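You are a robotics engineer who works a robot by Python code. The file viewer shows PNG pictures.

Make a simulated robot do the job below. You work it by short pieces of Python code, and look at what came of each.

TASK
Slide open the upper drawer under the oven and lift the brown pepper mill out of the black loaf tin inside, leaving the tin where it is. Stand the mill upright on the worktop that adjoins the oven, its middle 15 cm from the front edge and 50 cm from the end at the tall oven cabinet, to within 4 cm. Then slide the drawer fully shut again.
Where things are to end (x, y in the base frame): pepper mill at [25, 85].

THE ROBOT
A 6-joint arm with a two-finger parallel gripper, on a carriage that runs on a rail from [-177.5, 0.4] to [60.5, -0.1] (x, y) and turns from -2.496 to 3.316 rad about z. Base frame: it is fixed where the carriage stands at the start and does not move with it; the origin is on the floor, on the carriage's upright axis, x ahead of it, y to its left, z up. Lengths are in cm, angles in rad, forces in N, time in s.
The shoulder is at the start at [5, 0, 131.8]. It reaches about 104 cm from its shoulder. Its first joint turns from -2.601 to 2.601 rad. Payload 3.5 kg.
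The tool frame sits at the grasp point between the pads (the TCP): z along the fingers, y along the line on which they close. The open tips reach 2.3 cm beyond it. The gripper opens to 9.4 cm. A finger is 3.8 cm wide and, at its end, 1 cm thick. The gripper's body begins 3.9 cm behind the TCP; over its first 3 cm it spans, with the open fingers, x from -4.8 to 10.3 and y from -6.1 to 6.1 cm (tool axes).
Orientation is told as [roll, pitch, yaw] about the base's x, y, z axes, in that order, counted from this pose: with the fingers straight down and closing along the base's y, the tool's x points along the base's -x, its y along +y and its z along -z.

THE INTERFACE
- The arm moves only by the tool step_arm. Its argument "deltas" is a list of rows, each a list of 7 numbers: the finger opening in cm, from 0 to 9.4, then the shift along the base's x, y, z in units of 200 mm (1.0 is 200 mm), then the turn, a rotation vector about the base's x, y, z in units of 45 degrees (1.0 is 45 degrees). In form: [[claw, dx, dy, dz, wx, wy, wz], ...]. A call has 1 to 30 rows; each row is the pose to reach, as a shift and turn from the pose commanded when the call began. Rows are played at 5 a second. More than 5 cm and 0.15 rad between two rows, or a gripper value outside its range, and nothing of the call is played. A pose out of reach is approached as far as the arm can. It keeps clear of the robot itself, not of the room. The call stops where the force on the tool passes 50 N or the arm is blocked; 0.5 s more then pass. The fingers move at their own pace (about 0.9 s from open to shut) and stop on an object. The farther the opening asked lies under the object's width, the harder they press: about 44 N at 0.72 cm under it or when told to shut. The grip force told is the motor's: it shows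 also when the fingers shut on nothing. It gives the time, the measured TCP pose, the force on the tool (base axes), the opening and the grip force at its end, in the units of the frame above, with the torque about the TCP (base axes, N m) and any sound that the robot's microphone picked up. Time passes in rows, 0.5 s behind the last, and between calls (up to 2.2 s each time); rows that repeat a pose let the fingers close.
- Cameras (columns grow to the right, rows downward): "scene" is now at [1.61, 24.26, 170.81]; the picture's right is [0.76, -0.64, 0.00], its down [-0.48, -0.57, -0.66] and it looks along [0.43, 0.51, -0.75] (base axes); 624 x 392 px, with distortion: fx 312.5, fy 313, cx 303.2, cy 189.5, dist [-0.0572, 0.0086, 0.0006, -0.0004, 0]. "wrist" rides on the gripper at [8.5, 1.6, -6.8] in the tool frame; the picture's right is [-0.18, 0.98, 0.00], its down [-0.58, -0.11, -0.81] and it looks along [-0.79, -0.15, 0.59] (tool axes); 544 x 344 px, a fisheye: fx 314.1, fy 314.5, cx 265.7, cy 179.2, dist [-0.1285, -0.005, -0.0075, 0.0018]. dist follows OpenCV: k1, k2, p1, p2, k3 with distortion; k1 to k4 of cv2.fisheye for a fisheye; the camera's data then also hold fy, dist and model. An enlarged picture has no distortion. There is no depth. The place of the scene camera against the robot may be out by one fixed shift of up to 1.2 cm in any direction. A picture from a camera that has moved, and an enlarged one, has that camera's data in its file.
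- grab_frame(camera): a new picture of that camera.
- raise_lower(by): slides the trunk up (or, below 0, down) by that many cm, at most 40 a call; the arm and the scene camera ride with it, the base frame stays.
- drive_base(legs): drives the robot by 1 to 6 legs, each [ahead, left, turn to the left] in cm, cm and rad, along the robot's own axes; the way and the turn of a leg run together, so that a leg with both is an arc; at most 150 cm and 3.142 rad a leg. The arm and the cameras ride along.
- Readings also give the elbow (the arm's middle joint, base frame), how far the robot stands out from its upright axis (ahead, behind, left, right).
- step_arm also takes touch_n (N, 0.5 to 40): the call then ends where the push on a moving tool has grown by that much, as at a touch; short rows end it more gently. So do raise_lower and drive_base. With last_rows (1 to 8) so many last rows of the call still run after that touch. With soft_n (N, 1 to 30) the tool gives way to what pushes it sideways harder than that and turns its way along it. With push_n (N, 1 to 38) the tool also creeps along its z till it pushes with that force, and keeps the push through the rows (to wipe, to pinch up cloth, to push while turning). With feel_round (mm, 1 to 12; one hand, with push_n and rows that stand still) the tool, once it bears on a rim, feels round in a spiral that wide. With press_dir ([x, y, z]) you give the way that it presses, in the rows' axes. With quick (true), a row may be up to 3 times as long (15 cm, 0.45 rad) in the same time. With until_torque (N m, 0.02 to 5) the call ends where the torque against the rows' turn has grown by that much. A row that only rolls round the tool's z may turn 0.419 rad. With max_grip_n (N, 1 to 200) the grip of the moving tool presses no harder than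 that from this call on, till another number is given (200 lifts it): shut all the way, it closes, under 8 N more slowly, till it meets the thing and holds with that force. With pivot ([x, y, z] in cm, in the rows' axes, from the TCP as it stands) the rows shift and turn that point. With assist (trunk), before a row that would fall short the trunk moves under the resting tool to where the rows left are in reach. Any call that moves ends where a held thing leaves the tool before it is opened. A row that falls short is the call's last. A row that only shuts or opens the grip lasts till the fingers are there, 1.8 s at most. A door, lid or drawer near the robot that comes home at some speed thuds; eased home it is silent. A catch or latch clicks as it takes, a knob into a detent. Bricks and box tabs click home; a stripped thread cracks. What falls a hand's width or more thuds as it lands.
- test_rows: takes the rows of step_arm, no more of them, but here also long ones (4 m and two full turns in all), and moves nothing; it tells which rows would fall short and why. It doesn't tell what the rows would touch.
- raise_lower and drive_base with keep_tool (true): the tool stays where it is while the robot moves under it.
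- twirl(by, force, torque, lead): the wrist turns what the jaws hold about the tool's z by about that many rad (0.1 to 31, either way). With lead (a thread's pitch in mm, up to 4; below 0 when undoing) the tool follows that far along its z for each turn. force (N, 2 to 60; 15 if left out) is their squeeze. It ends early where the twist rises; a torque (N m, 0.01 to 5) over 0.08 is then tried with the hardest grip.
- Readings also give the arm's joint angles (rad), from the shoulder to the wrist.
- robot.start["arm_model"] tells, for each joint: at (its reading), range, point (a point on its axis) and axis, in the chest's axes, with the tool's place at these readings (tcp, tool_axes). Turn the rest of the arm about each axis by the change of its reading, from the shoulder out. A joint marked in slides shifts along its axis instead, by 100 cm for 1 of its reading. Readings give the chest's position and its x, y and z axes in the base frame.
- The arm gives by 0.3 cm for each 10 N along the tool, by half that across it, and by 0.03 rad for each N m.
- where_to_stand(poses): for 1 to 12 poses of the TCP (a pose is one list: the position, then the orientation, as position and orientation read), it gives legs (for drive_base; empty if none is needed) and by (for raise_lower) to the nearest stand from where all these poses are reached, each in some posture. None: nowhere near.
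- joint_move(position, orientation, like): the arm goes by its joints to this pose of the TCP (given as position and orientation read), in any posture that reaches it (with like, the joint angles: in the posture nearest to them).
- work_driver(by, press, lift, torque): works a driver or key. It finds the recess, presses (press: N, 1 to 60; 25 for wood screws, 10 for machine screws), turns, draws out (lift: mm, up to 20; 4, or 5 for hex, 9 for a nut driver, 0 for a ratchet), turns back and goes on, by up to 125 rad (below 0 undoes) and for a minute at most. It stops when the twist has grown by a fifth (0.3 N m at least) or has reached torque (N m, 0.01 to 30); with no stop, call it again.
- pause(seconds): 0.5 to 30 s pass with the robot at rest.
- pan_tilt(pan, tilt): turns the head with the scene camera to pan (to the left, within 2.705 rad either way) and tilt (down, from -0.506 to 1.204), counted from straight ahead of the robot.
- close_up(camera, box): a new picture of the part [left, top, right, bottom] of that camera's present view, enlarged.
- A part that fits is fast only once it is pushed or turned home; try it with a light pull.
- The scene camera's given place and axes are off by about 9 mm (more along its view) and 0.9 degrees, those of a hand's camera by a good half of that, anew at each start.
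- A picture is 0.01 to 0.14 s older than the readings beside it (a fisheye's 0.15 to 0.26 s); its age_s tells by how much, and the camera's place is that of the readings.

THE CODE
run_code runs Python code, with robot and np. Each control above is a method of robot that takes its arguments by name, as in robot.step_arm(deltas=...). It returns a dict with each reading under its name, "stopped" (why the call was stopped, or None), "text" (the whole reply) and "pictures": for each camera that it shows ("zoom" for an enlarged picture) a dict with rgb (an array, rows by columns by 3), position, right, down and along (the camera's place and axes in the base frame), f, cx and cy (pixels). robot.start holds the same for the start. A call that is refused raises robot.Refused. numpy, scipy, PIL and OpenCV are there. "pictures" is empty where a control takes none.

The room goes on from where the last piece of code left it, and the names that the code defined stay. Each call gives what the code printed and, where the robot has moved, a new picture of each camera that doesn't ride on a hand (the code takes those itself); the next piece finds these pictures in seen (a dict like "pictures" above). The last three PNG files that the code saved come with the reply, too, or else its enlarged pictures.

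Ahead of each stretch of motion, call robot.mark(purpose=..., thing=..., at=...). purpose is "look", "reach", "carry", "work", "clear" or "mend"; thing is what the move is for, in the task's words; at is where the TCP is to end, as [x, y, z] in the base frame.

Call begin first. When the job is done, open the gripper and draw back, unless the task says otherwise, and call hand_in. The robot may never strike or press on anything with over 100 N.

Request:
begin()

```text
The code runs in /workdir/runs/start0.
clock: 0.0
position: [57.55, -0.06, 114.6]
orientation: [0.0, 0.0, 0.0]
wrist_force: [0.3, -0.8, 0.1]
moment: [0.0, -0.02, 0.01]
opening: 9.42
finger_force: 0.0
joint angles: [0.002, 0.0, 0.063, 0.063, 0.0, -1.571, 0.0]
elbow: [47.57, -0.14, 131.99]
trunk travel left (down, up): [-84.3, 12.7]
robot x, y, heading: [0.25, 0.3, 0.001]
stands out: [81.5, 198.6, 30.1, 21.8]
chest position: [-0.02, 0.06, 131.8]
chest axes: [[1.0, 0.0, 0.0], [0.0, 1.0, 0.0], [0.0, 0.0, 1.0]]
head pan, tilt: [0.871, 0.845]
at 0 s; pictures: scene
```

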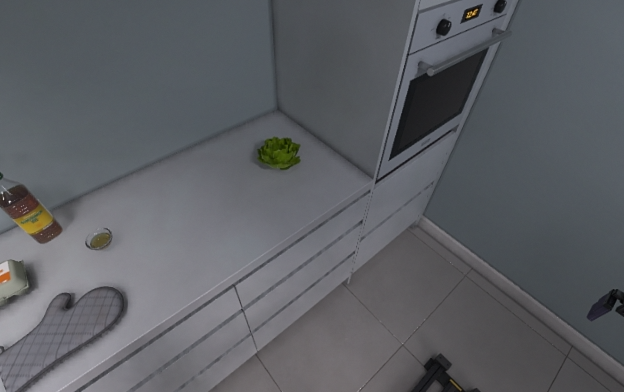

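```python
import json
s=robot.start
for k,v in s.items():
    if k!='pictures': print(k, v)
for k,p in s['pictures'].items():
    print(k,{a:b for a,b in p.items() if a!='rgb'})
print([m for m in dir(robot) if not m.startswith('_')])
r=robot.close_up(camera='scene',box=[320,100,480,300])
print(r['text'])
r=robot.grab_frame(camera='wrist')
from PIL import Image
Image.fromarray(r['pictures']['wrist']['rgb']).save('w.png')
```

```text
stopped None
text clock: 0.0
position: [57.55, -0.06, 114.6]
orientation: [0.0, 0.0, 0.0]
wrist_force: [0.3, -0.8, 0.1]
moment: [0.0, -0.02, 0.01]
opening: 9.42
finger_force: 0.0
joint angles: [0.002, 0.0, 0.063, 0.063, 0.0, -1.571, 0.0]
elbow: [47.57, -0.14, 131.99]
trunk travel left (down, up): [-84.3, 12.7]
robot x, y, heading: [0.25, 0.3, 0.001]
stands out: [81.5, 198.6, 30.1, 21.8]
chest position: [-0.02, 0.06, 131.8]
chest axes: [[1.0, 0.0, 0.0], [0.0, 1.0, 0.0], [0.0, 0.0, 1.0]]
head pan, tilt: [0.871, 0.845]
clock 0.0
position [57.55, -0.06, 114.6]
orientation [0.0, 0.0, 0.0]
wrist_force [0.3, -0.8, 0.1]
moment [0.0, -0.02, 0.01]
opening 9.42
finger_force 0.0
joint angles [0.002, 0.0, 0.063, 0.063, 0.0, -1.571, 0.0]
elbow [47.57, -0.14, 131.99]
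trunk travel left (down, up) [-84.3, 12.7]
robot x, y, heading [0.25, 0.3, 0.001]
stands out [81.5, 198.6, 30.1, 21.8]
chest position [-0.02, 0.06, 131.8]
chest axes [[1.0, 0.0, 0.0], [0.0, 1.0, 0.0], [0.0, 0.0, 1.0]]
head pan, tilt [0.871, 0.845]
arm_model {'at': [0.00087, 0.0, 0.06283, 0.06283, -0.00017, -1.5708, -0.0007], 'range': [[-2.56563, 2.56563], [0.0, 0.0], [0.0, 0.24435], [0.0, 0.24435], [-2.86234, 2.86234], [-2.00713, 2.00713], [-3.00197, 3.00197]], 'point': [[5.0, 0.0, -11.0], [5.0, 0.0, 0.0], [39.28, -0.03, 0.0], [47.55, -0.04, 0.0], [47.55, -0.04, 0.0], [57.55, -0.05, 0.0], [57.55, -0.05, -6.5]], 'axis': [[0.0, 0.0, -1.0], [0.0, 0.0, 0.0], [1.0, -0.0009, 0.0], [1.0, -0.0009, 0.0], [1.0, -0.0009, 0.0], [-0.0009, -1.0, 0.0002], [0.0, -0.0002, -1.0]], 'slides': [False, False, True, True, False, False, False], 'tcp': [57.55, -0.05, -17.2], 'tool_axes': [[-1.0, 0.0002, 0.0], [0.0002, 1.0, -0.0002], [0.0, -0.0002, -1.0]]}
scene {'position': array([  1.61,  24.26, 170.81]), 'right': array([ 0.7646, -0.6445,  0.    ]), 'down': array([-0.4819, -0.5717, -0.6641]), 'along': array([ 0.428 ,  0.5078, -0.7477]), 'f': 312.5, 'cx': 303.2, 'cy': 189.5, 'fy': 313.0, 'dist': array([-0.0572,  0.0086,  0.0006, -0.0004,  0.    ]), 'model': 'radial', 'age_s': 0.047}
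wrist {'position': array([ 48.99,   1.55, 121.38]), 'right': array([ 1.839e-01,  9.830e-01, -9.000e-04]), 'down': array([ 0.5823, -0.1081,  0.8056]), 'along': array([ 0.7918, -0.1488, -0.5923]), 'f': 314.1, 'cx': 265.7, 'cy': 179.2, 'fy': 314.5, 'dist': array([-0.1285, -0.005 , -0.0075,  0.0018]), 'model': 'fisheye', 'age_s': 0.229}
['Refused', 'start']
1.90 times; it has an f, cx and cy of its own
at 0 s; pictures: w.png
```

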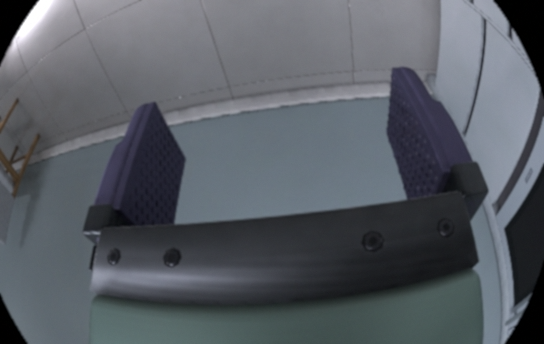

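```python
import cv2
from PIL import Image, ImageDraw
def save(p,name,scale=1):
    im=Image.fromarray(p['rgb'] if isinstance(p,dict) else p)
    if scale!=1: im=im.resize((int(im.width*scale),int(im.height*scale)),Image.LANCZOS)
    im.save(name)
def ray(p,u,v):
    fx=p['f']; fy=p.get('fy',fx)
    K=np.array([[fx,0,p['cx']],[0,fy,p['cy']],[0,0,1.]])
    pt=np.array([[[u,v]]],float)
    if p.get('model')=='fisheye':
        n=cv2.fisheye.undistortPoints(pt,K,np.array(p['dist'],float))[0,0]
    elif p.get('dist') is not None and np.any(p['dist']):
        n=cv2.undistortPoints(pt,K,np.array(p['dist'],float))[0,0]
    else:
        n=[(u-p['cx'])/fx,(v-p['cy'])/fy]
    d=np.array(p['right'])*n[0]+np.array(p['down'])*n[1]+np.array(p['along'])
    return np.array(p['position'],float),d/np.linalg.norm(d)
def hit(p,u,v,ax,val):
    o,d=ray(p,u,v); t=(val-o[ax])/d[ax]; return o+t*d
def proj(p,X):
    X=np.atleast_2d(np.array(X,float))-np.array(p['position'])
    c=np.stack([X@p['right'],X@p['down'],X@p['along']],1)
    fx=p['f']; fy=p.get('fy',fx)
    K=np.array([[fx,0,p['cx']],[0,fy,p['cy']],[0,0,1.]])
    if p.get('model')=='fisheye':
        return cv2.fisheye.projectPoints(c[None],np.zeros(3),np.zeros(3),K,np.array(p['dist'],float))[0][0]
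    d=np.array(p['dist'],float) if p.get('dist') is not None else np.zeros(5)
    return cv2.projectPoints(c,np.zeros(3),np.zeros(3),K,d)[0][:,0]
def tri(*obs):
    A=np.zeros((3,3));b=np.zeros(3)
    for p,u,v in obs:
        o,d=ray(p,u,v);M=np.eye(3)-np.outer(d,d);A+=M;b+=M@o
    X=np.linalg.solve(A,b)
    return X,[float(np.linalg.norm(np.cross(X-ray(*o)[0],ray(*o)[1]))) for o in obs]
np.set_printoptions(precision=2,suppress=True)
S0=robot.grab_frame(camera='scene')['pictures']['scene']
save(S0,'s0.png',2)
Z1=robot.close_up(camera='scene',box=[330,110,490,290])['pictures']['zoom']
save(Z1,'z1.png',2)
Z2=robot.close_up(camera='scene',box=[350,120,470,200])['pictures']['zoom']
save(Z2,'z2.png',2)
print({a:b for a,b in Z1.items() if a!='rgb'},Z1['rgb'].shape,Z2['rgb'].shape)
```

```text
{'position': array([  1.61,  24.26, 170.81]), 'right': array([ 0.76, -0.64,  0.  ]), 'down': array([-0.48, -0.57, -0.66]), 'along': array([ 0.43,  0.51, -0.75]), 'f': 658.1, 'cx': 81.6, 'cy': 171.5, 'age_s': 0.047} (388, 624, 3) (388, 624, 3)
at 0 s; pictures: s0.png, z1.png, z2.png
```

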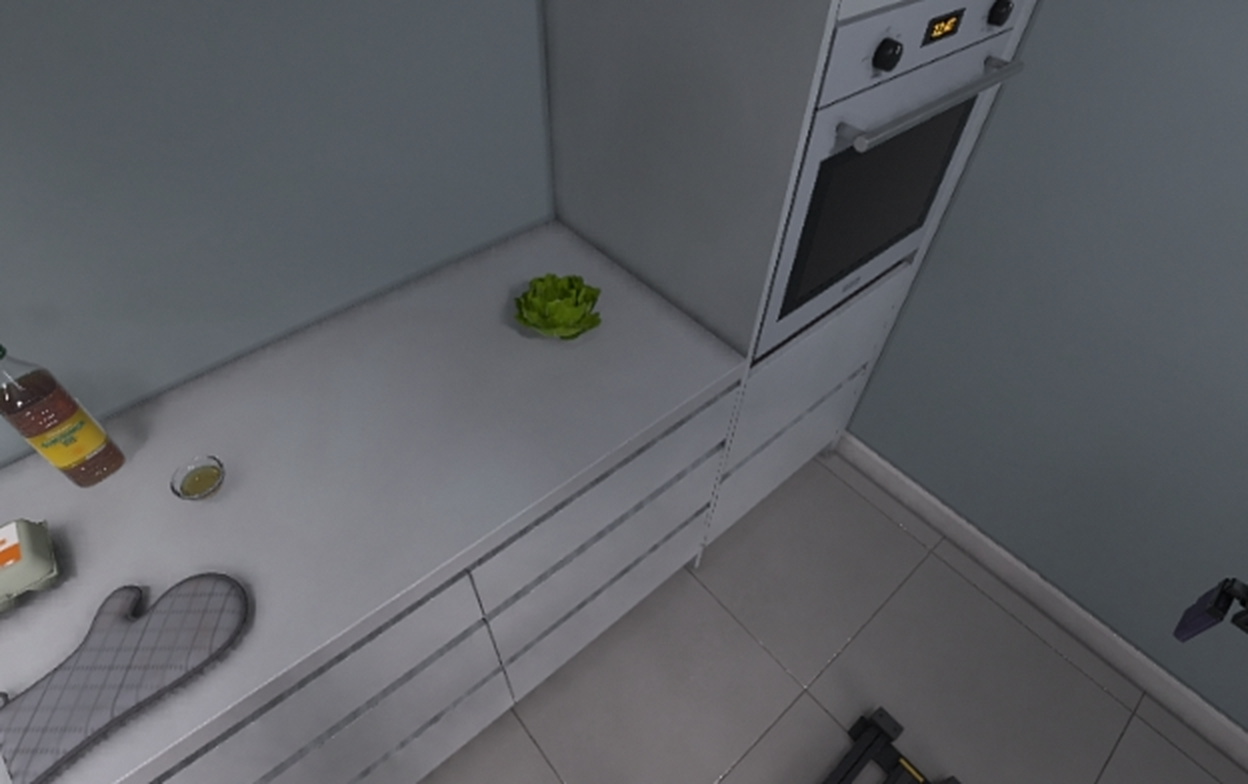

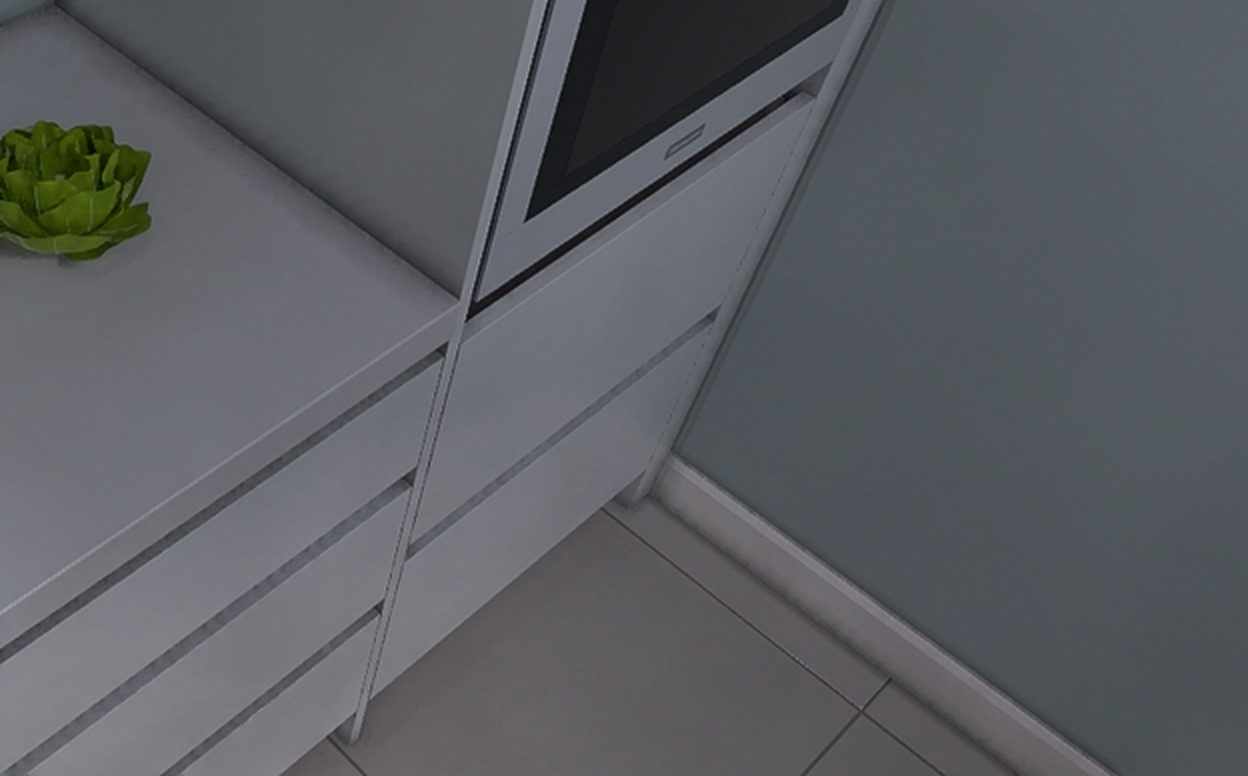

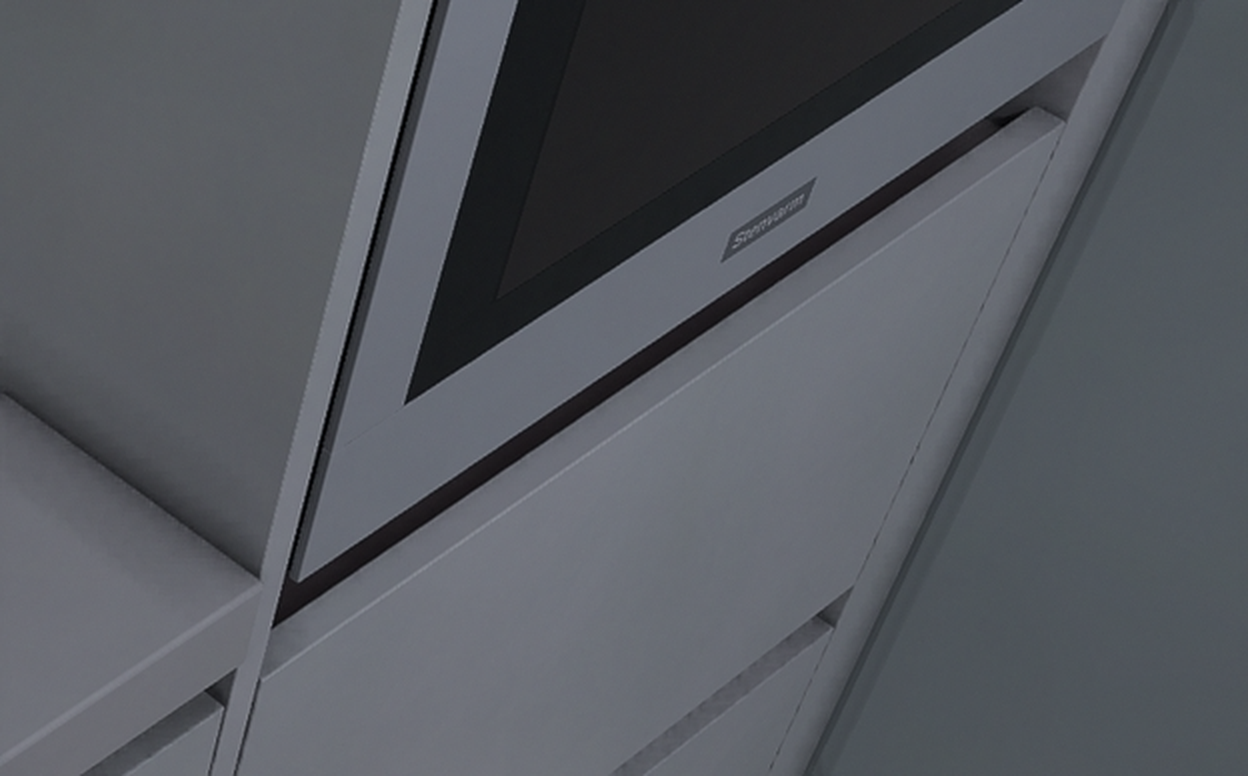

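```python
def z(p,u,v,s=2): return (p,(u+.5)/s-.5,(v+.5)/s-.5)
print('foot L',hit(*z(Z1,355,742),2,0),'foot R',hit(*z(Z1,632,506),2,0))
print('skirting',hit(*z(Z1,650,497),2,0),hit(*z(Z1,1040,772),2,0))
print('worktop corner x=75',hit(*z(Z1,459,300),0,75),'y=70',hit(*z(Z1,459,300),1,70))
for Y in (69,70,71,72):
  print('Y',Y)
  for n,(p,u,v) in dict(drTL=z(Z2,262,680),drTR=z(Z2,1063,121),ovBL=z(Z2,298,581),ovBR=z(Z2,1104,36),drBR=z(Z2,851,587),lowTR=z(Z2,835,627),lowTL=z(Z1,406,559),lowBL=z(Z1,371,698),lowBR=z(Z1,645,473),wt=z(Z2,261,579),hL=z(S0,845,135),hR=z(S0,992,65)).items():
    print(' ',n,hit(p,u,v,1,Y))
```

```text
foot L [72.4  67.65  0.  ] foot R [133.48  67.06   0.  ]
skirting [137.05  66.28   0.  ] [139.86   5.22   0.  ]
worktop corner x=75 [75.   69.82 84.27] y=70 [75.29 70.   83.93]
Y 69
  drTL [75.86 69.   78.17]
  drTR [137.25  69.    76.35]
  ovBL [76.66 69.   83.61]
  ovBR [137.51  69.    81.46]
  drBR [137.66  69.    41.57]
  lowTR [138.06  69.    37.76]
  lowTL [75.76 69.   41.16]
  lowBL [75.84 69.    6.51]
  lowBR [138.43  69.     2.31]
  wt [73.93 69.   85.58]
  hL [ 86.1   69.   126.22]
  hR [134.33  69.   125.23]
Y 70
  drTL [77.52 70.   76.1 ]
  drTR [140.28  70.    74.24]
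  ovBL [78.34 70.   81.66]
  ovBR [140.54  70.    79.47]
  drBR [140.7   70.    38.68]
  lowTR [141.11  70.    34.79]
  lowTL [77.42 70.   38.27]
  lowBL [77.5  70.    2.84]
  lowBR [141.49  70.    -1.46]
  wt [75.55 70.   83.67]
  hL [ 87.99  70.   125.23]
  hR [137.3   70.   124.21]
Y 71
  drTL [79.18 71.   74.03]
  drTR [143.32  71.    72.12]
  ovBL [80.01 71.   79.71]
  ovBR [143.58  71.    77.47]
  drBR [143.74  71.    35.8 ]
  lowTR [144.16  71.    31.82]
  lowTL [79.08 71.   35.37]
  lowBL [79.16 71.   -0.83]
  lowBR [144.55  71.    -5.23]
  wt [77.16 71.   81.77]
  hL [ 89.88  71.   124.23]
  hR [140.27  71.   123.19]
Y 72
  drTL [80.84 72.   71.96]
  drTR [146.35  72.    70.01]
  ovBL [81.69 72.   77.76]
  ovBR [146.62  72.    75.47]
  drBR [146.78  72.    32.91]
  lowTR [147.21  72.    28.84]
  lowTL [80.74 72.   32.47]
  lowBL [80.82 72.   -4.51]
  lowBR [147.61  72.    -8.99]
  wt [78.78 72.   79.86]
  hL [ 91.77  72.   123.23]
  hR [143.23  72.   122.17]
at 0 s; pictures: none, as the robot has not moved
```

```python
def zoom(box,cam='scene'): return robot.close_up(camera=cam,box=[int(b) for b in box])['pictures']['zoom']
A={}
for n,b in dict(gapL=[345,150,409,210],gapR=[420,105,484,160],footL=[320,230,400,300],footR=[385,175,465,240],oven=[390,0,530,90],back=[230,60,330,150],mid=[200,260,320,380],floor=[370,250,500,380]).items():
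    A[n]=zoom(b)
save(A['gapL'],'a1.png',2);save(A['gapR'],'a2.png',2);save(A['oven'],'a3.png',2)
print(robot.where_to_stand(poses=[[105,66,77,0.785,0,0],[105,24,77,0.785,0,0]])['text'])
```

```text
legs: None
by: None
at 0 s; pictures: scene, a1.png, a2.png, a3.png
```

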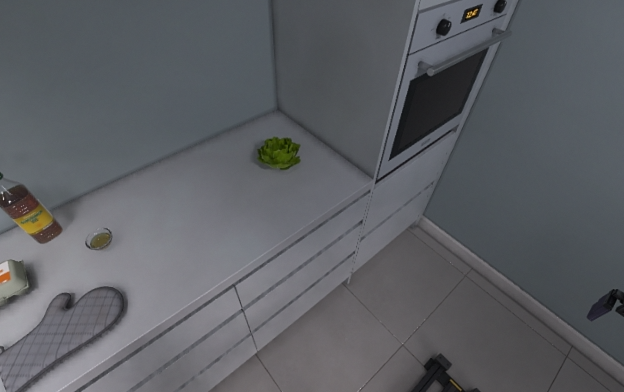

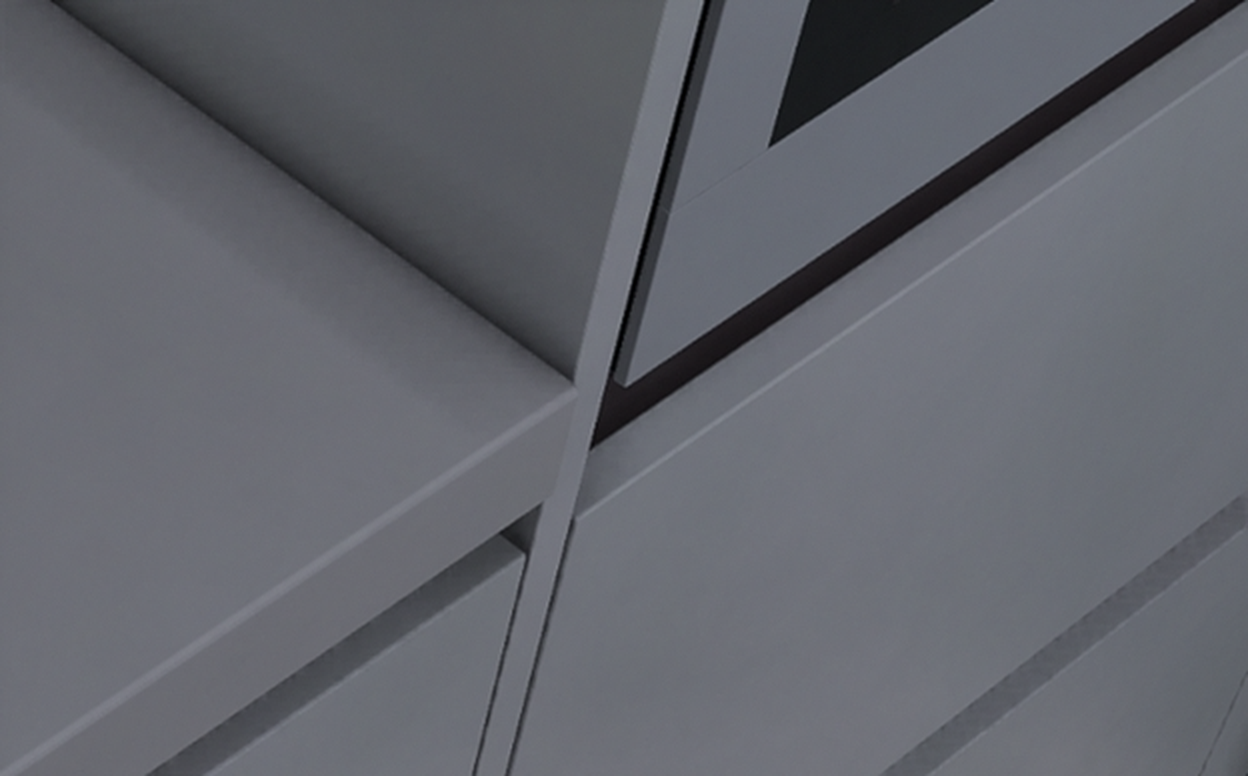

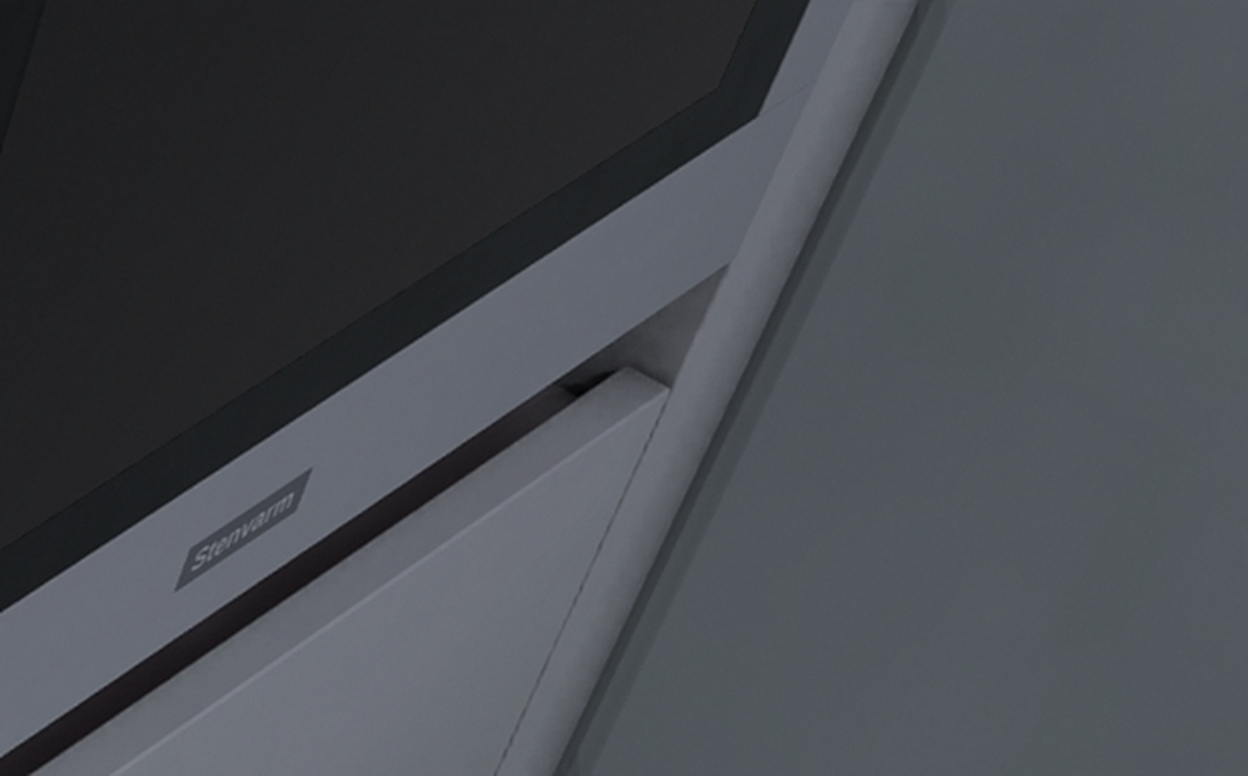

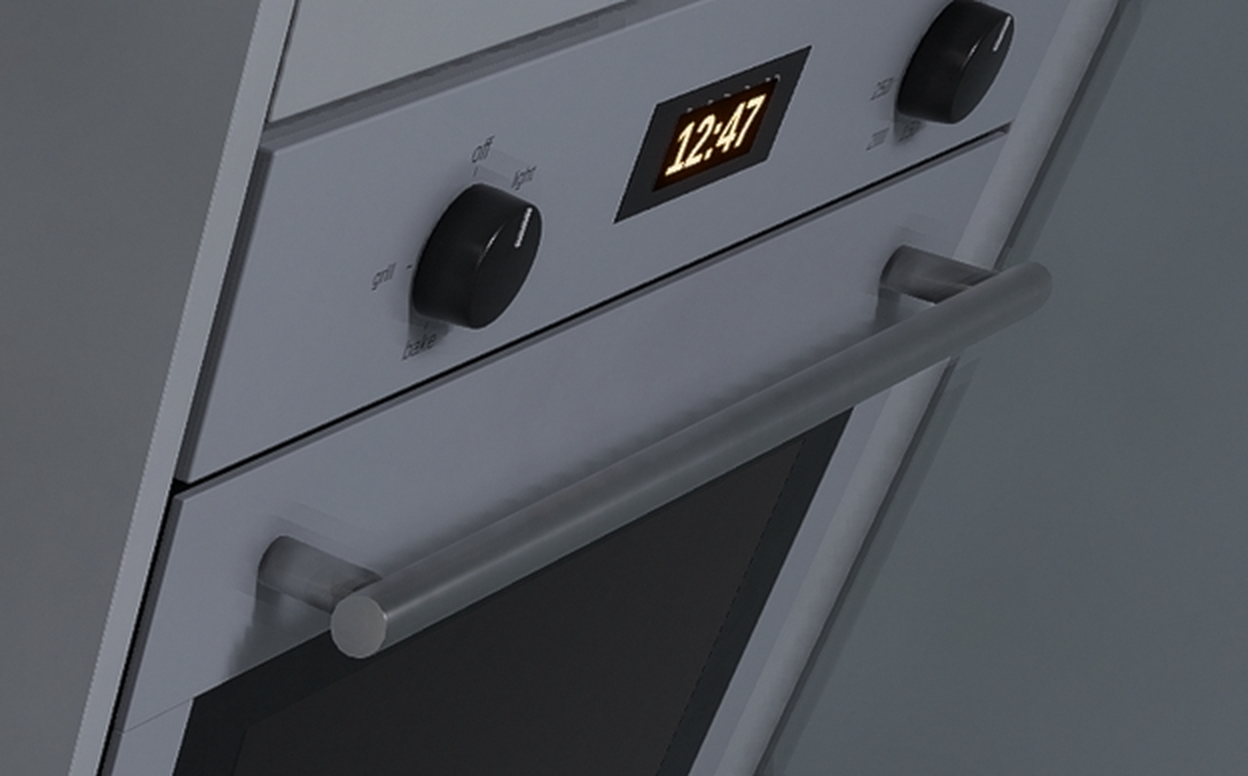

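```python
for P in ([[105,66,77,0.785,0,0]],[[105,24,77,0.785,0,0]],[[100,60,77,0.785,0,0]],[[100,60,77,0,0,0]],[[100,60,90,0,0,0]],[[100,60,114.6,0,0,0]],[[100,40,60,0,0,0]],[[25,85,100,1.57,0,0]],[[25,85,100,0,0,0]]):
    print(P,robot.where_to_stand(poses=P)['text'].replace('\n',' | '))
for row in ([9.4,0,0,-1.5,0,0,0],[9.4,-0.4,2.5,-1.5,1,0,0],[9.4,-0.4,2.5,0,1,0,0],[9.4,-0.4,2.5,0,0,0,0]):
    print(row,robot.test_rows(deltas=[row])['text'])
```

```text
[[105, 66, 77, 0.785, 0, 0]] legs: None | by: None
[[105, 24, 77, 0.785, 0, 0]] legs: None | by: None
[[100, 60, 77, 0.785, 0, 0]] legs: None | by: None
[[100, 60, 77, 0, 0, 0]] legs: None | by: None
[[100, 60, 90, 0, 0, 0]] legs: None | by: None
[[100, 60, 114.6, 0, 0, 0]] legs: [[60.19, -0.13, 0.0]] | by: 0.0
[[100, 40, 60, 0, 0, 0]] legs: None | by: None
[[25, 85, 100, 1.57, 0, 0]] legs: None | by: None
[[25, 85, 100, 0, 0, 0]] legs: None | by: None
[9.4, 0, 0, -1.5, 0, 0, 0] would fall short: row 1 (row 1: the arm can't take that pose from this posture; short by 29.9 cm and 0.0 rad; the last pose is in reach with the trunk moved by -30.0 cm; with assist the robot looks for a place from which the rows are in reach)
[9.4, -0.4, 2.5, -1.5, 1, 0, 0] would fall short: row 1 (row 1: the arm can't take that pose from this posture; short by 58.7 cm and 0.785 rad; the last pose is in reach with the trunk moved by -35.0 cm; with assist the robot looks for a place from which the rows are in reach)
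[9.4, -0.4, 2.5, 0, 1, 0, 0] would fall short: row 1 (row 1: the arm can't take that pose from this posture; short by 39.2 cm and 0.611 rad; the last pose is in reach with the trunk moved by -5.0 cm; with assist the robot looks for a place from which the rows are in reach)
[9.4, -0.4, 2.5, 0, 0, 0, 0] every row is in reach
at 0 s; pictures: scene
```

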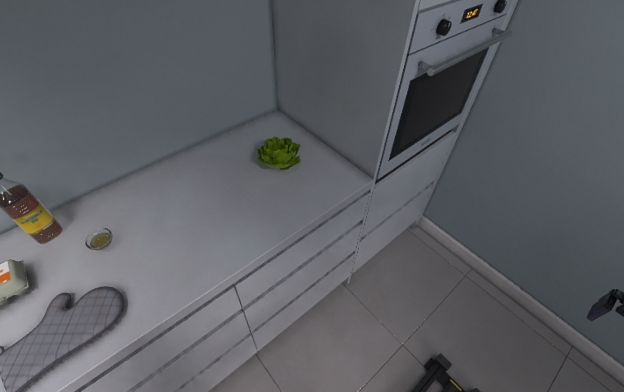

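```python
for row in ([9.4,0,0,-0.02,0,0,0],[9.4,0,0,-0.05,0,0,0],[9.4,0,0,-0.1,0,0,0],[9.4,0,0,-0.25,0,0,0],[9.4,0,0,0.1,0,0,0],[9.4,0,0,0,0.3,0,0],[9.4,0,0,0,0.6,0,0],[9.4,0,0,0,1,0,0],[9.4,0,0,0.252,1,0,0]):
    print(row,robot.test_rows(deltas=[row])['text'])
rows=[[9.4,0,0,-0.05*i,0,0,0] for i in range(1,15)]
print(robot.test_rows(deltas=rows)['text'])
```

```text
[9.4, 0, 0, -0.02, 0, 0, 0] would fall short: row 1 (row 1: the arm can't take that pose from this posture; short by 0.4 cm and 0.0 rad; no clear posture reaches the last pose from here; with assist the robot looks for a place from which the rows are in reach)
[9.4, 0, 0, -0.05, 0, 0, 0] would fall short: row 1 (row 1: the arm can't take that pose from this posture; short by 1.0 cm and 0.0 rad; no clear posture reaches the last pose from here; with assist the robot looks for a place from which the rows are in reach)
[9.4, 0, 0, -0.1, 0, 0, 0] would fall short: row 1 (row 1: the arm can't take that pose from this posture; short by 2.0 cm and 0.0 rad; no clear posture reaches the last pose from here; with assist the robot looks for a place from which the rows are in reach)
[9.4, 0, 0, -0.25, 0, 0, 0] would fall short: row 1 (row 1: the arm can't take that pose from this posture; short by 4.9 cm and 0.0 rad; the last pose is in reach with the trunk moved by -5.0 cm; with assist the robot looks for a place from which the rows are in reach)
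[9.4, 0, 0, 0.1, 0, 0, 0] would fall short: row 1 (row 1: the arm can't take that pose from this posture; short by 2.0 cm and 0.0 rad; no clear posture reaches the last pose from here; with assist the robot looks for a place from which the rows are in reach)
[9.4, 0, 0, 0, 0.3, 0, 0] would fall short: row 1 (row 1: the arm can't take that pose from this posture; short by 0.1 cm and 0.105 rad; no clear posture reaches the last pose from here; it does with the tool turned by [-0.262, 0.0, 0.0] rad about the base axes; with assist the robot looks for a place from which the rows are in reach)
[9.4, 0, 0, 0, 0.6, 0, 0] would fall short: row 1 (row 1: the arm can't take that pose from this posture; short by 0.1 cm and 0.349 rad; no clear posture reaches the last pose from here; it does with the tool turned by [-0.524, 0.0, 0.0] rad about the base axes; with assist the robot looks for a place from which the rows are in reach)
[9.4, 0, 0, 0, 1, 0, 0] would fall short: row 1 (row 1: the arm can't take that pose from this posture; short by 0.1 cm and 0.663 rad; the last pose is in reach with the trunk moved by -5.0 cm; with assist the robot looks for a place from which the rows are in reach)
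[9.4, 0, 0, 0.252, 1, 0, 0] would fall short: row 1 (row 1: the arm can't take that pose from this posture; short by 5.1 cm and 0.785 rad; another posture of the arm reaches the last pose; with assist the robot looks for a place from which the rows are in reach)
would fall short: row 1, 2, 3, 4, 5, 6, 7, 8, 9, 10, 11, 12, 13, 14 (row 1: the arm can't take that pose from this posture; short by 1.0 cm and 0.0 rad; no clear posture reaches the last pose from here; with assist the robot looks for a place from which the rows are in reach)
at 0 s; pictures: scene
```

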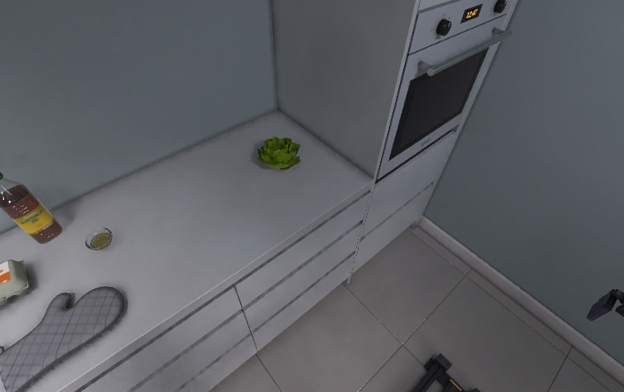

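```python
def show(r):
    for k in ('stopped','clock','position','orientation','wrist_force','moment','opening','finger_force','joint angles','chest position','robot x, y, heading'):
        print(k,r.get(k),end=' | ')
    extra=[l for l in r['text'].split('\n') if not any(l.startswith(k) for k in ('clock','position','orientation','wrist_force','moment','opening','finger_force','joint angles','chest','robot x','elbow','trunk travel','stands out','head pan'))]
    print(extra)
robot.mark(purpose='reach',thing='upper drawer under the oven',at=[112.5,0,114.6])
R=robot.drive_base(legs=[[55,0,0]])
show(R)
S1=robot.grab_frame(camera='scene')['pictures']['scene']
save(S1,'s1.png',2)
```

```text
stopped None | clock 3.2 | position [112.53, -0.14, 114.62] | orientation [0.0, 0.0, -0.002] | wrist_force [-0.2, 0.6, 0.8] | moment [0.01, 0.03, 0.0] | opening 9.42 | finger_force 0.1 | joint angles [0.002, 0.0, 0.063, 0.063, 0.0, -1.571, 0.0] | chest position [54.96, -0.18, 131.85] | robot x, y, heading [54.78, 0.17, -0.005] | []
at 3 s; pictures: scene, s1.png
```

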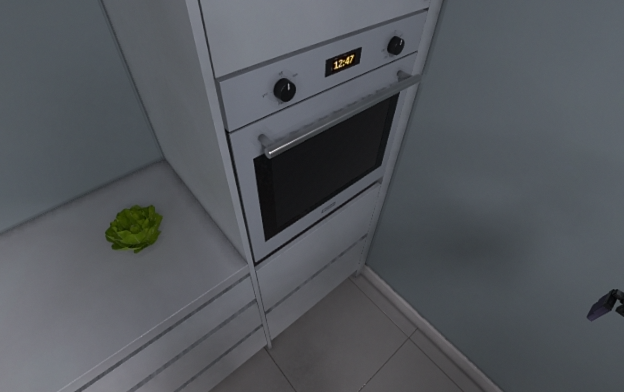

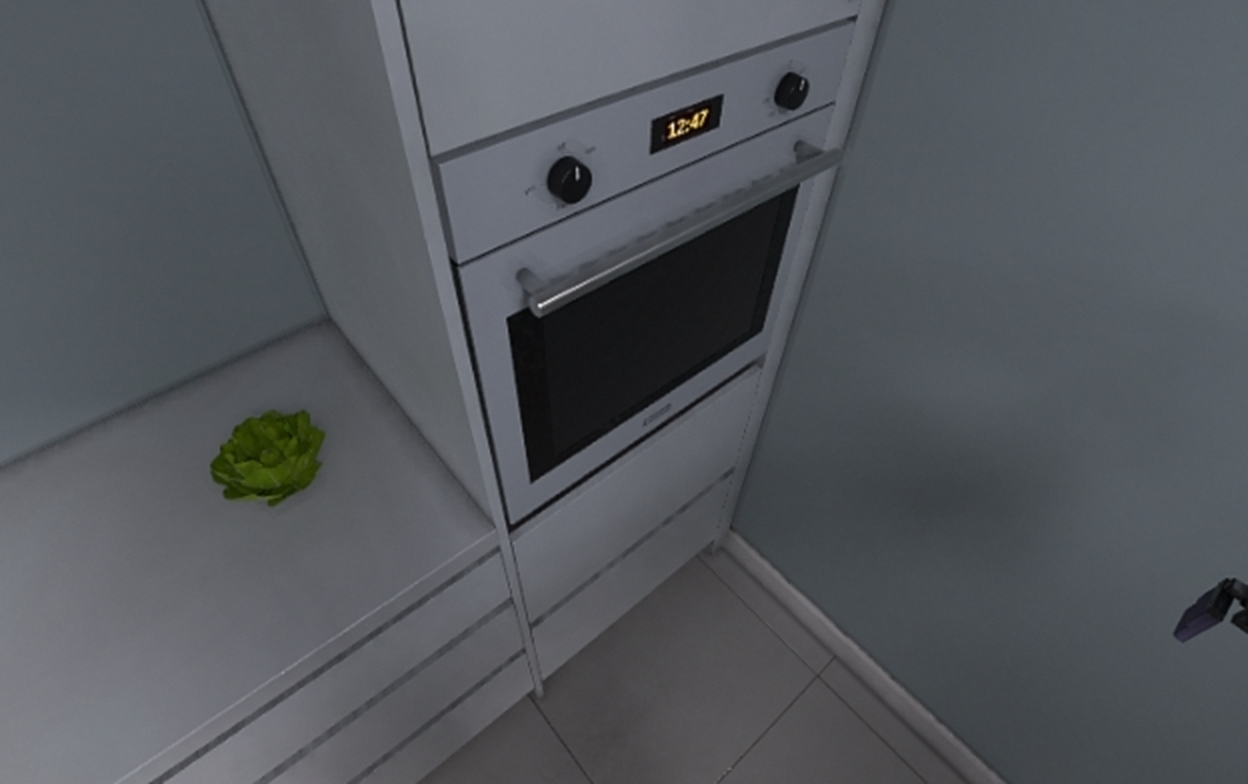

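```python
B={}
for n,b in dict(gapL=[225,235,289,295],gapR=[345,155,409,210],footL=[235,300,315,370],footR=[325,230,405,295],oven=[215,20,430,170],back=[120,120,220,200]).items():
    B[n]=zoom(b)
save(B['gapL'],'a1.png',2);save(B['gapR'],'a2.png',2);save(B['oven'],'a3.png',2)
print(S1['position'],S1['right'],S1['along'])
```

```text
[ 56.6   24.13 170.81] [ 0.76 -0.65  0.  ] [ 0.43  0.51 -0.75]
at 3 s; pictures: a1.png, a2.png, a3.png
```

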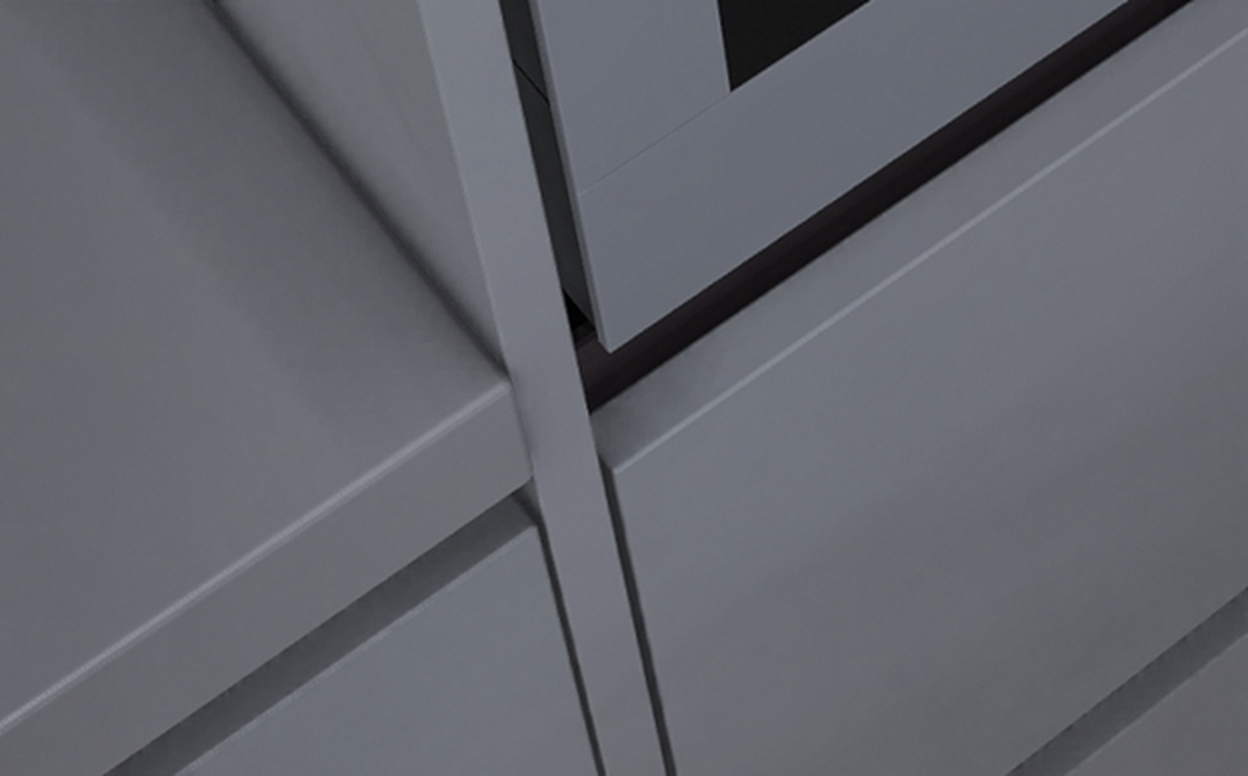

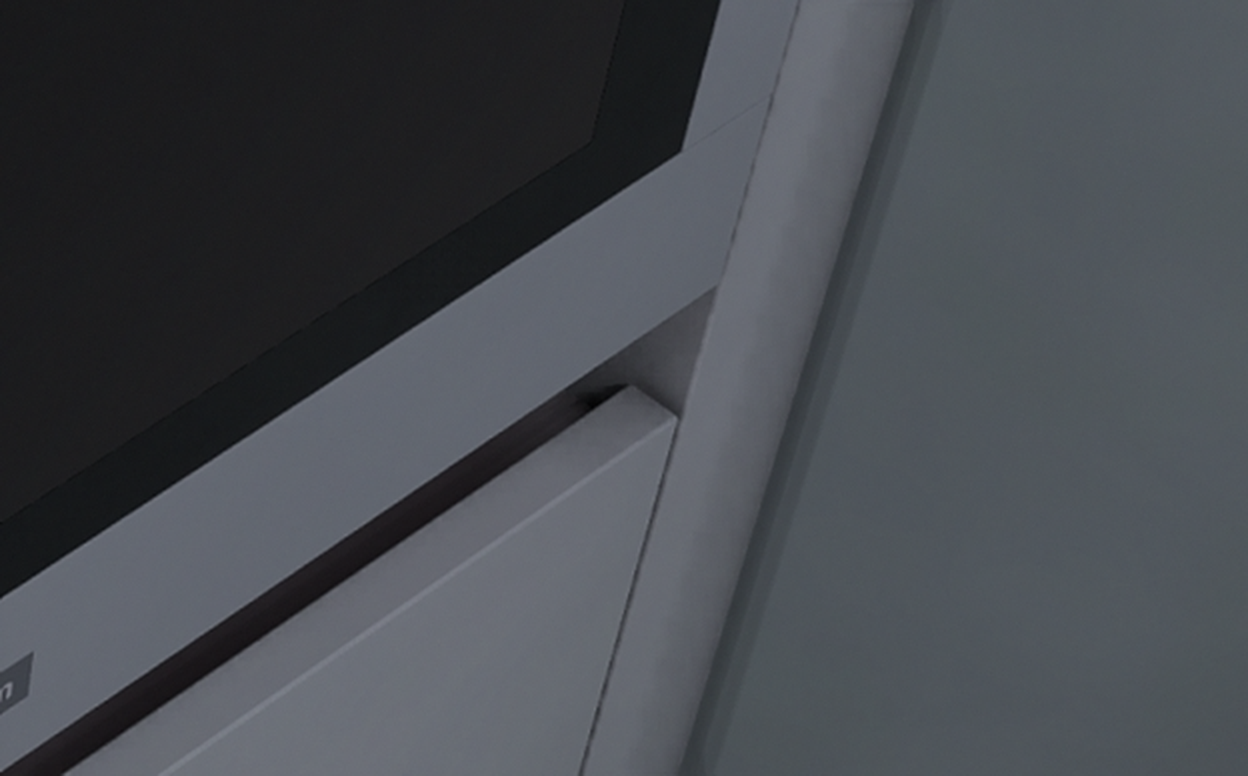

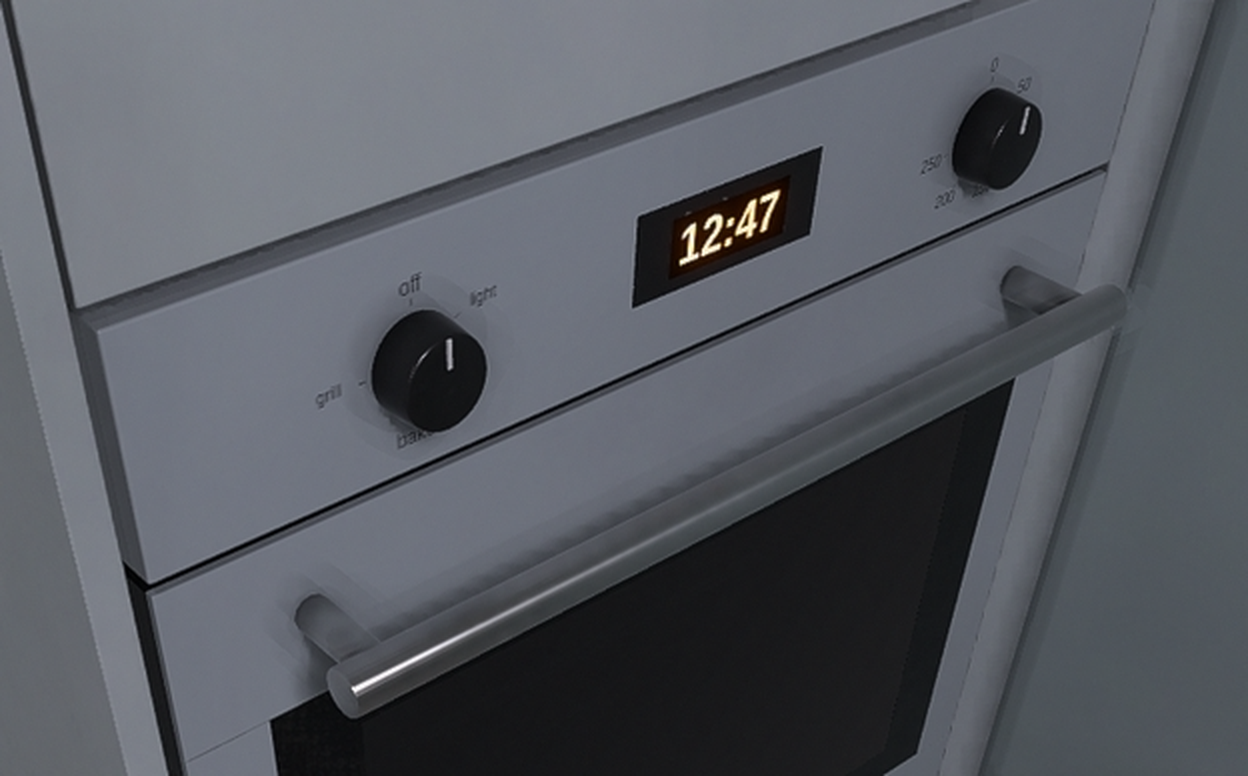

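```python
def tile(ps,name,s=1):
    ims=[Image.fromarray(p['rgb']) for p in ps]
    w,h=624,388
    T=Image.new('RGB',(w*2,h*((len(ims)+1)//2)))
    for i,im in enumerate(ims): T.paste(im,((i%2)*w,(i//2)*h))
    T.save(name)
tile([A['footL'],B['footL'],A['footR'],B['footR']],'t.png')
```

```text
at 3 s; pictures: t.png
```

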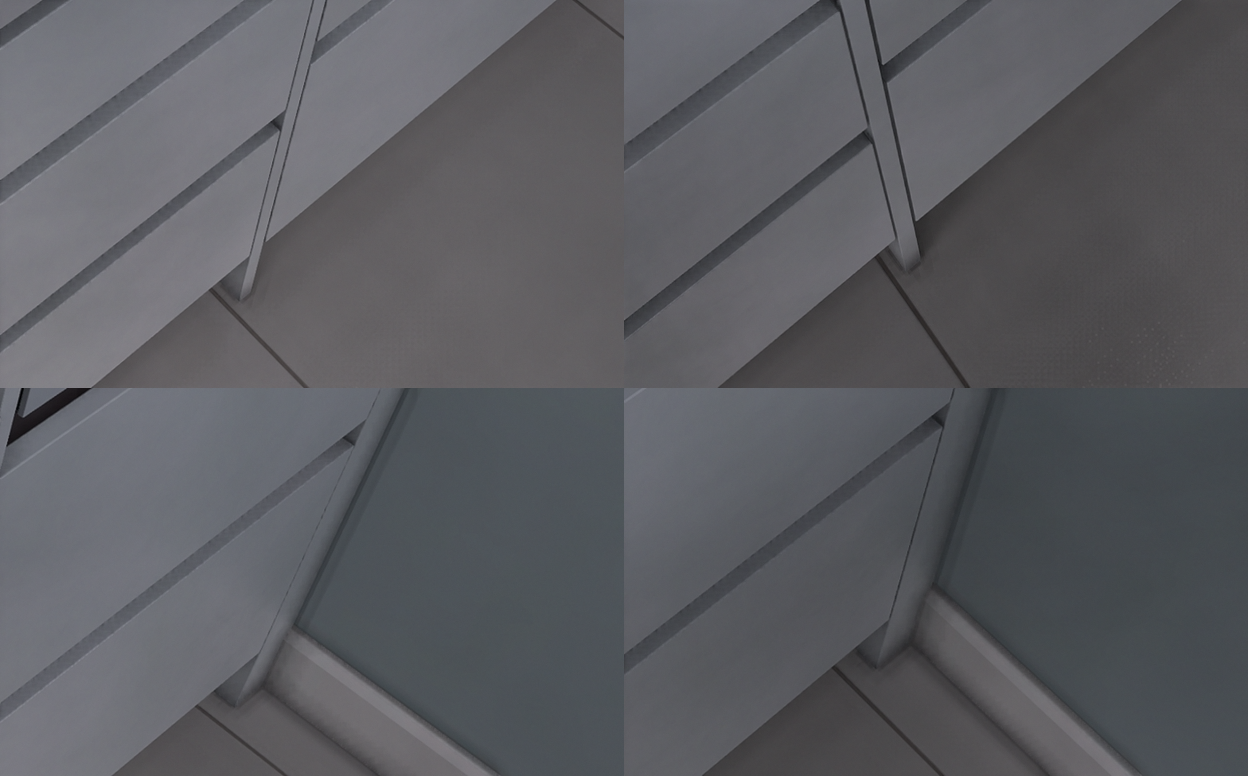

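```python
from scipy.optimize import least_squares
from scipy.spatial.transform import Rotation as Rot
OBS=dict(
 drTL=[z(A['gapL'],577,519),z(B['gapL'],615,470)],
 drTR=[z(A['gapR'],668,389),z(B['gapR'],676,418)],
 drTRb=[z(A['gapR'],627,366),z(B['gapR'],631,385)],
 ovBL=[z(A['gapL'],626,387),z(B['gapL'],611,352)],
 glBL=[z(A['gapL'],768,149),z(B['gapL'],730,92)],
 glBR=[z(A['gapR'],758,116),z(B['gapR'],682,151)],
 glTL=[z(A['oven'],194,696),z(B['oven'],271,720)],
 glTR=[z(A['oven'],853,408),z(B['oven'],1015,378)],
 dBL=[z(A['oven'],614,222),z(B['oven'],632,308)],
 dTR=[z(A['oven'],812,45),z(B['oven'],823,146)],
 wt=[z(A['gapL'],574,385),z(B['gapL'],505,382)],
 footL=[(A['footL'],243,301),(B['footL'],906-624,271)],
 footR=[(A['footR'],237,707-388),(B['footR'],877-624,669-388)],
 lowTR=[(A['footR'],353,445-388),(B['footR'],942-624,426-388)],
 hEnd=[z(A['oven'],359,625),z(B['oven'],343,692)],
)
for k,o in OBS.items(): print(k,*tri(*o))
def corr(p,c):
    M=np.array([p['right'],p['down'],p['along']]).T
    M2=M@Rot.from_rotvec(c[:3]).as_matrix()
    q=dict(p);q['right'],q['down'],q['along']=M2.T;q['position']=np.array(p['position'])+M@c[3:6]
    return q
def fit(OBS):
    names=list(OBS)
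    X0=np.array([tri(*OBS[k])[0] for k in names])
    def res(x):
        c=x[:6];yaw=x[6];X=dict(zip(names,x[7:].reshape(-1,3)));r=[]
        for k in names:
            for p,u,v in OBS[k]:
                o,d=ray(corr(p,c),u,v);e=X[k]-o
                r+=list(np.cross(e/np.linalg.norm(e),d)/0.0008)
        Rz=Rot.from_rotvec([0,0,-yaw]).as_matrix();Y={k:Rz@v for k,v in X.items()}
        def same(a,b,axs,s=0.05):
            for ax in axs: r.append((Y[a][ax]-Y[b][ax])/s)
        same('drTL','drTR',[1,2]);same('drTR','drTRb',[0,2]);same('glBL','glBR',[1,2]);same('glTL','glTR',[1,2]);same('glBL','glTL',[0,1]);same('glBR','glTR',[0,1]);same('lowTR','drTR',[0,1],0.1);same('footL','footR',[1],0.3);same('ovBL','glBL',[1],0.1)
        r+=[X['footL'][2]/0.5,X['footR'][2]/0.5]
        r+=list(c[:3]/0.012)+list(c[3:]/0.7)+[yaw/0.02]
        return np.array(r)
    s=least_squares(res,np.r_[np.zeros(7),X0.ravel()],x_scale=np.r_[[.01]*3,[1]*3,.01,np.ones(X0.size)])
    print('cost',s.cost,'rot deg',np.degrees(s.x[:3]),'t',s.x[3:6],'yaw deg',np.degrees(s.x[6]))
    X=dict(zip(names,s.x[7:].reshape(-1,3)))
    for k in names: print(k,X[k])
    return s.x[:6],X
CS,XW=fit(OBS)
```

```text
drTL [75.03 68.81 79.33] [0.3678374736153057, 0.3678374736153117]
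drTR [135.94  68.77  77.4 ] [0.3431451810865056, 0.34314518108652853]
drTRb [135.8   70.37  77.55] [0.3641459020083791, 0.364145902008373]
ovBL [75.55 68.61 84.98] [0.36229099729625913, 0.36229099729627234]
glBL [79.83 68.65 91.96] [0.38450000870632395, 0.38450000870629886]
glBR [132.4   68.67  90.31] [0.375558194691759, 0.3755581946917703]
glTL [ 80.56  69.   124.32] [0.426689448460985, 0.42668944846096535]
glTR [133.04  69.03 120.42] [0.4640990202209799, 0.46409902022097116]
dBL [100.83  68.92 136.17] [0.48242126584476114, 0.48242126584478096]
dTR [112.03  68.9  139.88] [0.5036464530218197, 0.5036464530218576]
wt [72.83 68.61 86.87] [0.32140860717123515, 0.3214086071712335]
footL [71.32 67.63  0.98] [0.4273923876271109, 0.4273923876271174]
footR [134.18  67.62  -1.87] [0.30420192301853693, 0.30420192301853305]
lowTR [135.17  68.42  40.51] [0.28515644394300826, 0.2851564439430188]
hEnd [ 81.26  63.98 128.9 ] [0.4683250556548002, 0.4683250556548172]
cost 185.05605229013773 rot deg [ 1.59  0.46 -0.41] t [-0.    1.45  1.64] yaw deg -0.7084545327508955
drTL [76.96 69.67 80.3 ]
drTR [136.32  69.03  80.36]
drTRb [136.36  70.87  80.38]
ovBL [77.33 69.21 85.79]
glBL [81.32 69.1  93.3 ]
glBR [131.41  68.47  93.43]
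glTL [ 81.42  69.18 124.11]
glTR [131.31  68.45 123.76]
dBL [100.51  68.51 137.1 ]
dTR [111.23  68.35 141.07]
wt [74.69 69.32 87.38]
footL [75.86 70.15  0.44]
footR [137.87  69.7    0.67]
lowTR [136.29  69.14  44.63]
hEnd [ 81.69  63.89 129.32]
at 3 s; pictures: none, as the robot has not moved
```

```python
OBS.pop('glTR')
def fit(OBS,verbose=True):
    names=list(OBS)
    X0=np.array([tri(*OBS[k])[0] for k in names])
    def res(x):
        c=x[:6];yaw=x[6];X=dict(zip(names,x[7:].reshape(-1,3)));r=[]
        for k in names:
            for p,u,v in OBS[k]:
                o,d=ray(corr(p,c),u,v);e=X[k]-o
                r+=list(np.cross(e/np.linalg.norm(e),d)/0.0008)
        Rz=Rot.from_rotvec([0,0,-yaw]).as_matrix();Y={k:Rz@v for k,v in X.items()}
        def same(a,b,axs,s=0.05):
            for ax in axs: r.append((Y[a][ax]-Y[b][ax])/s)
        same('drTL','drTR',[1,2]);same('drTR','drTRb',[0,2]);same('glBL','glBR',[1,2]);same('glBL','glTL',[0,1]);same('lowTR','drTR',[0,1],0.1);same('footL','footR',[1],0.3);same('ovBL','glBL',[1],0.1)
        r+=[X['footL'][2]/0.5,X['footR'][2]/0.5]
        r+=list(c[:3]/0.012)+list(c[3:]/0.7)+[yaw/0.02]
        return np.array(r)
    s=least_squares(res,np.r_[np.zeros(7),X0.ravel()],x_scale=np.r_[[.01]*3,[1]*3,.01,np.ones(X0.size)])
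    print('cost',s.cost,'rot deg',np.degrees(s.x[:3]),'t',s.x[3:6],'yaw deg',np.degrees(s.x[6]))
    X=dict(zip(names,s.x[7:].reshape(-1,3)))
    for k in names: print(k,X[k])
    return s.x[:6],X
CS,XW=fit(OBS)
```

```text
cost 7.029093025129093 rot deg [ 0.91  0.17 -0.6 ] t [-0.    0.82  0.93] yaw deg -0.09789601393761134
drTL [76.19 69.43 79.61]
drTR [135.84  69.32  79.61]
drTRb [135.84  70.99  79.61]
ovBL [76.6  69.2  85.27]
glBL [80.76 69.22 92.26]
glBR [132.12  69.13  92.26]
glTL [ 80.78  69.22 124.61]
dBL [100.74  69.26 136.67]
dTR [111.81  69.29 140.54]
wt [73.84 69.14 87.13]
footL [74.1  69.04  0.46]
footR [136.19  69.01   0.17]
lowTR [135.85  69.3   43.  ]
hEnd [ 81.46  64.27 129.1 ]
at 3 s; pictures: none, as the robot has not moved
```

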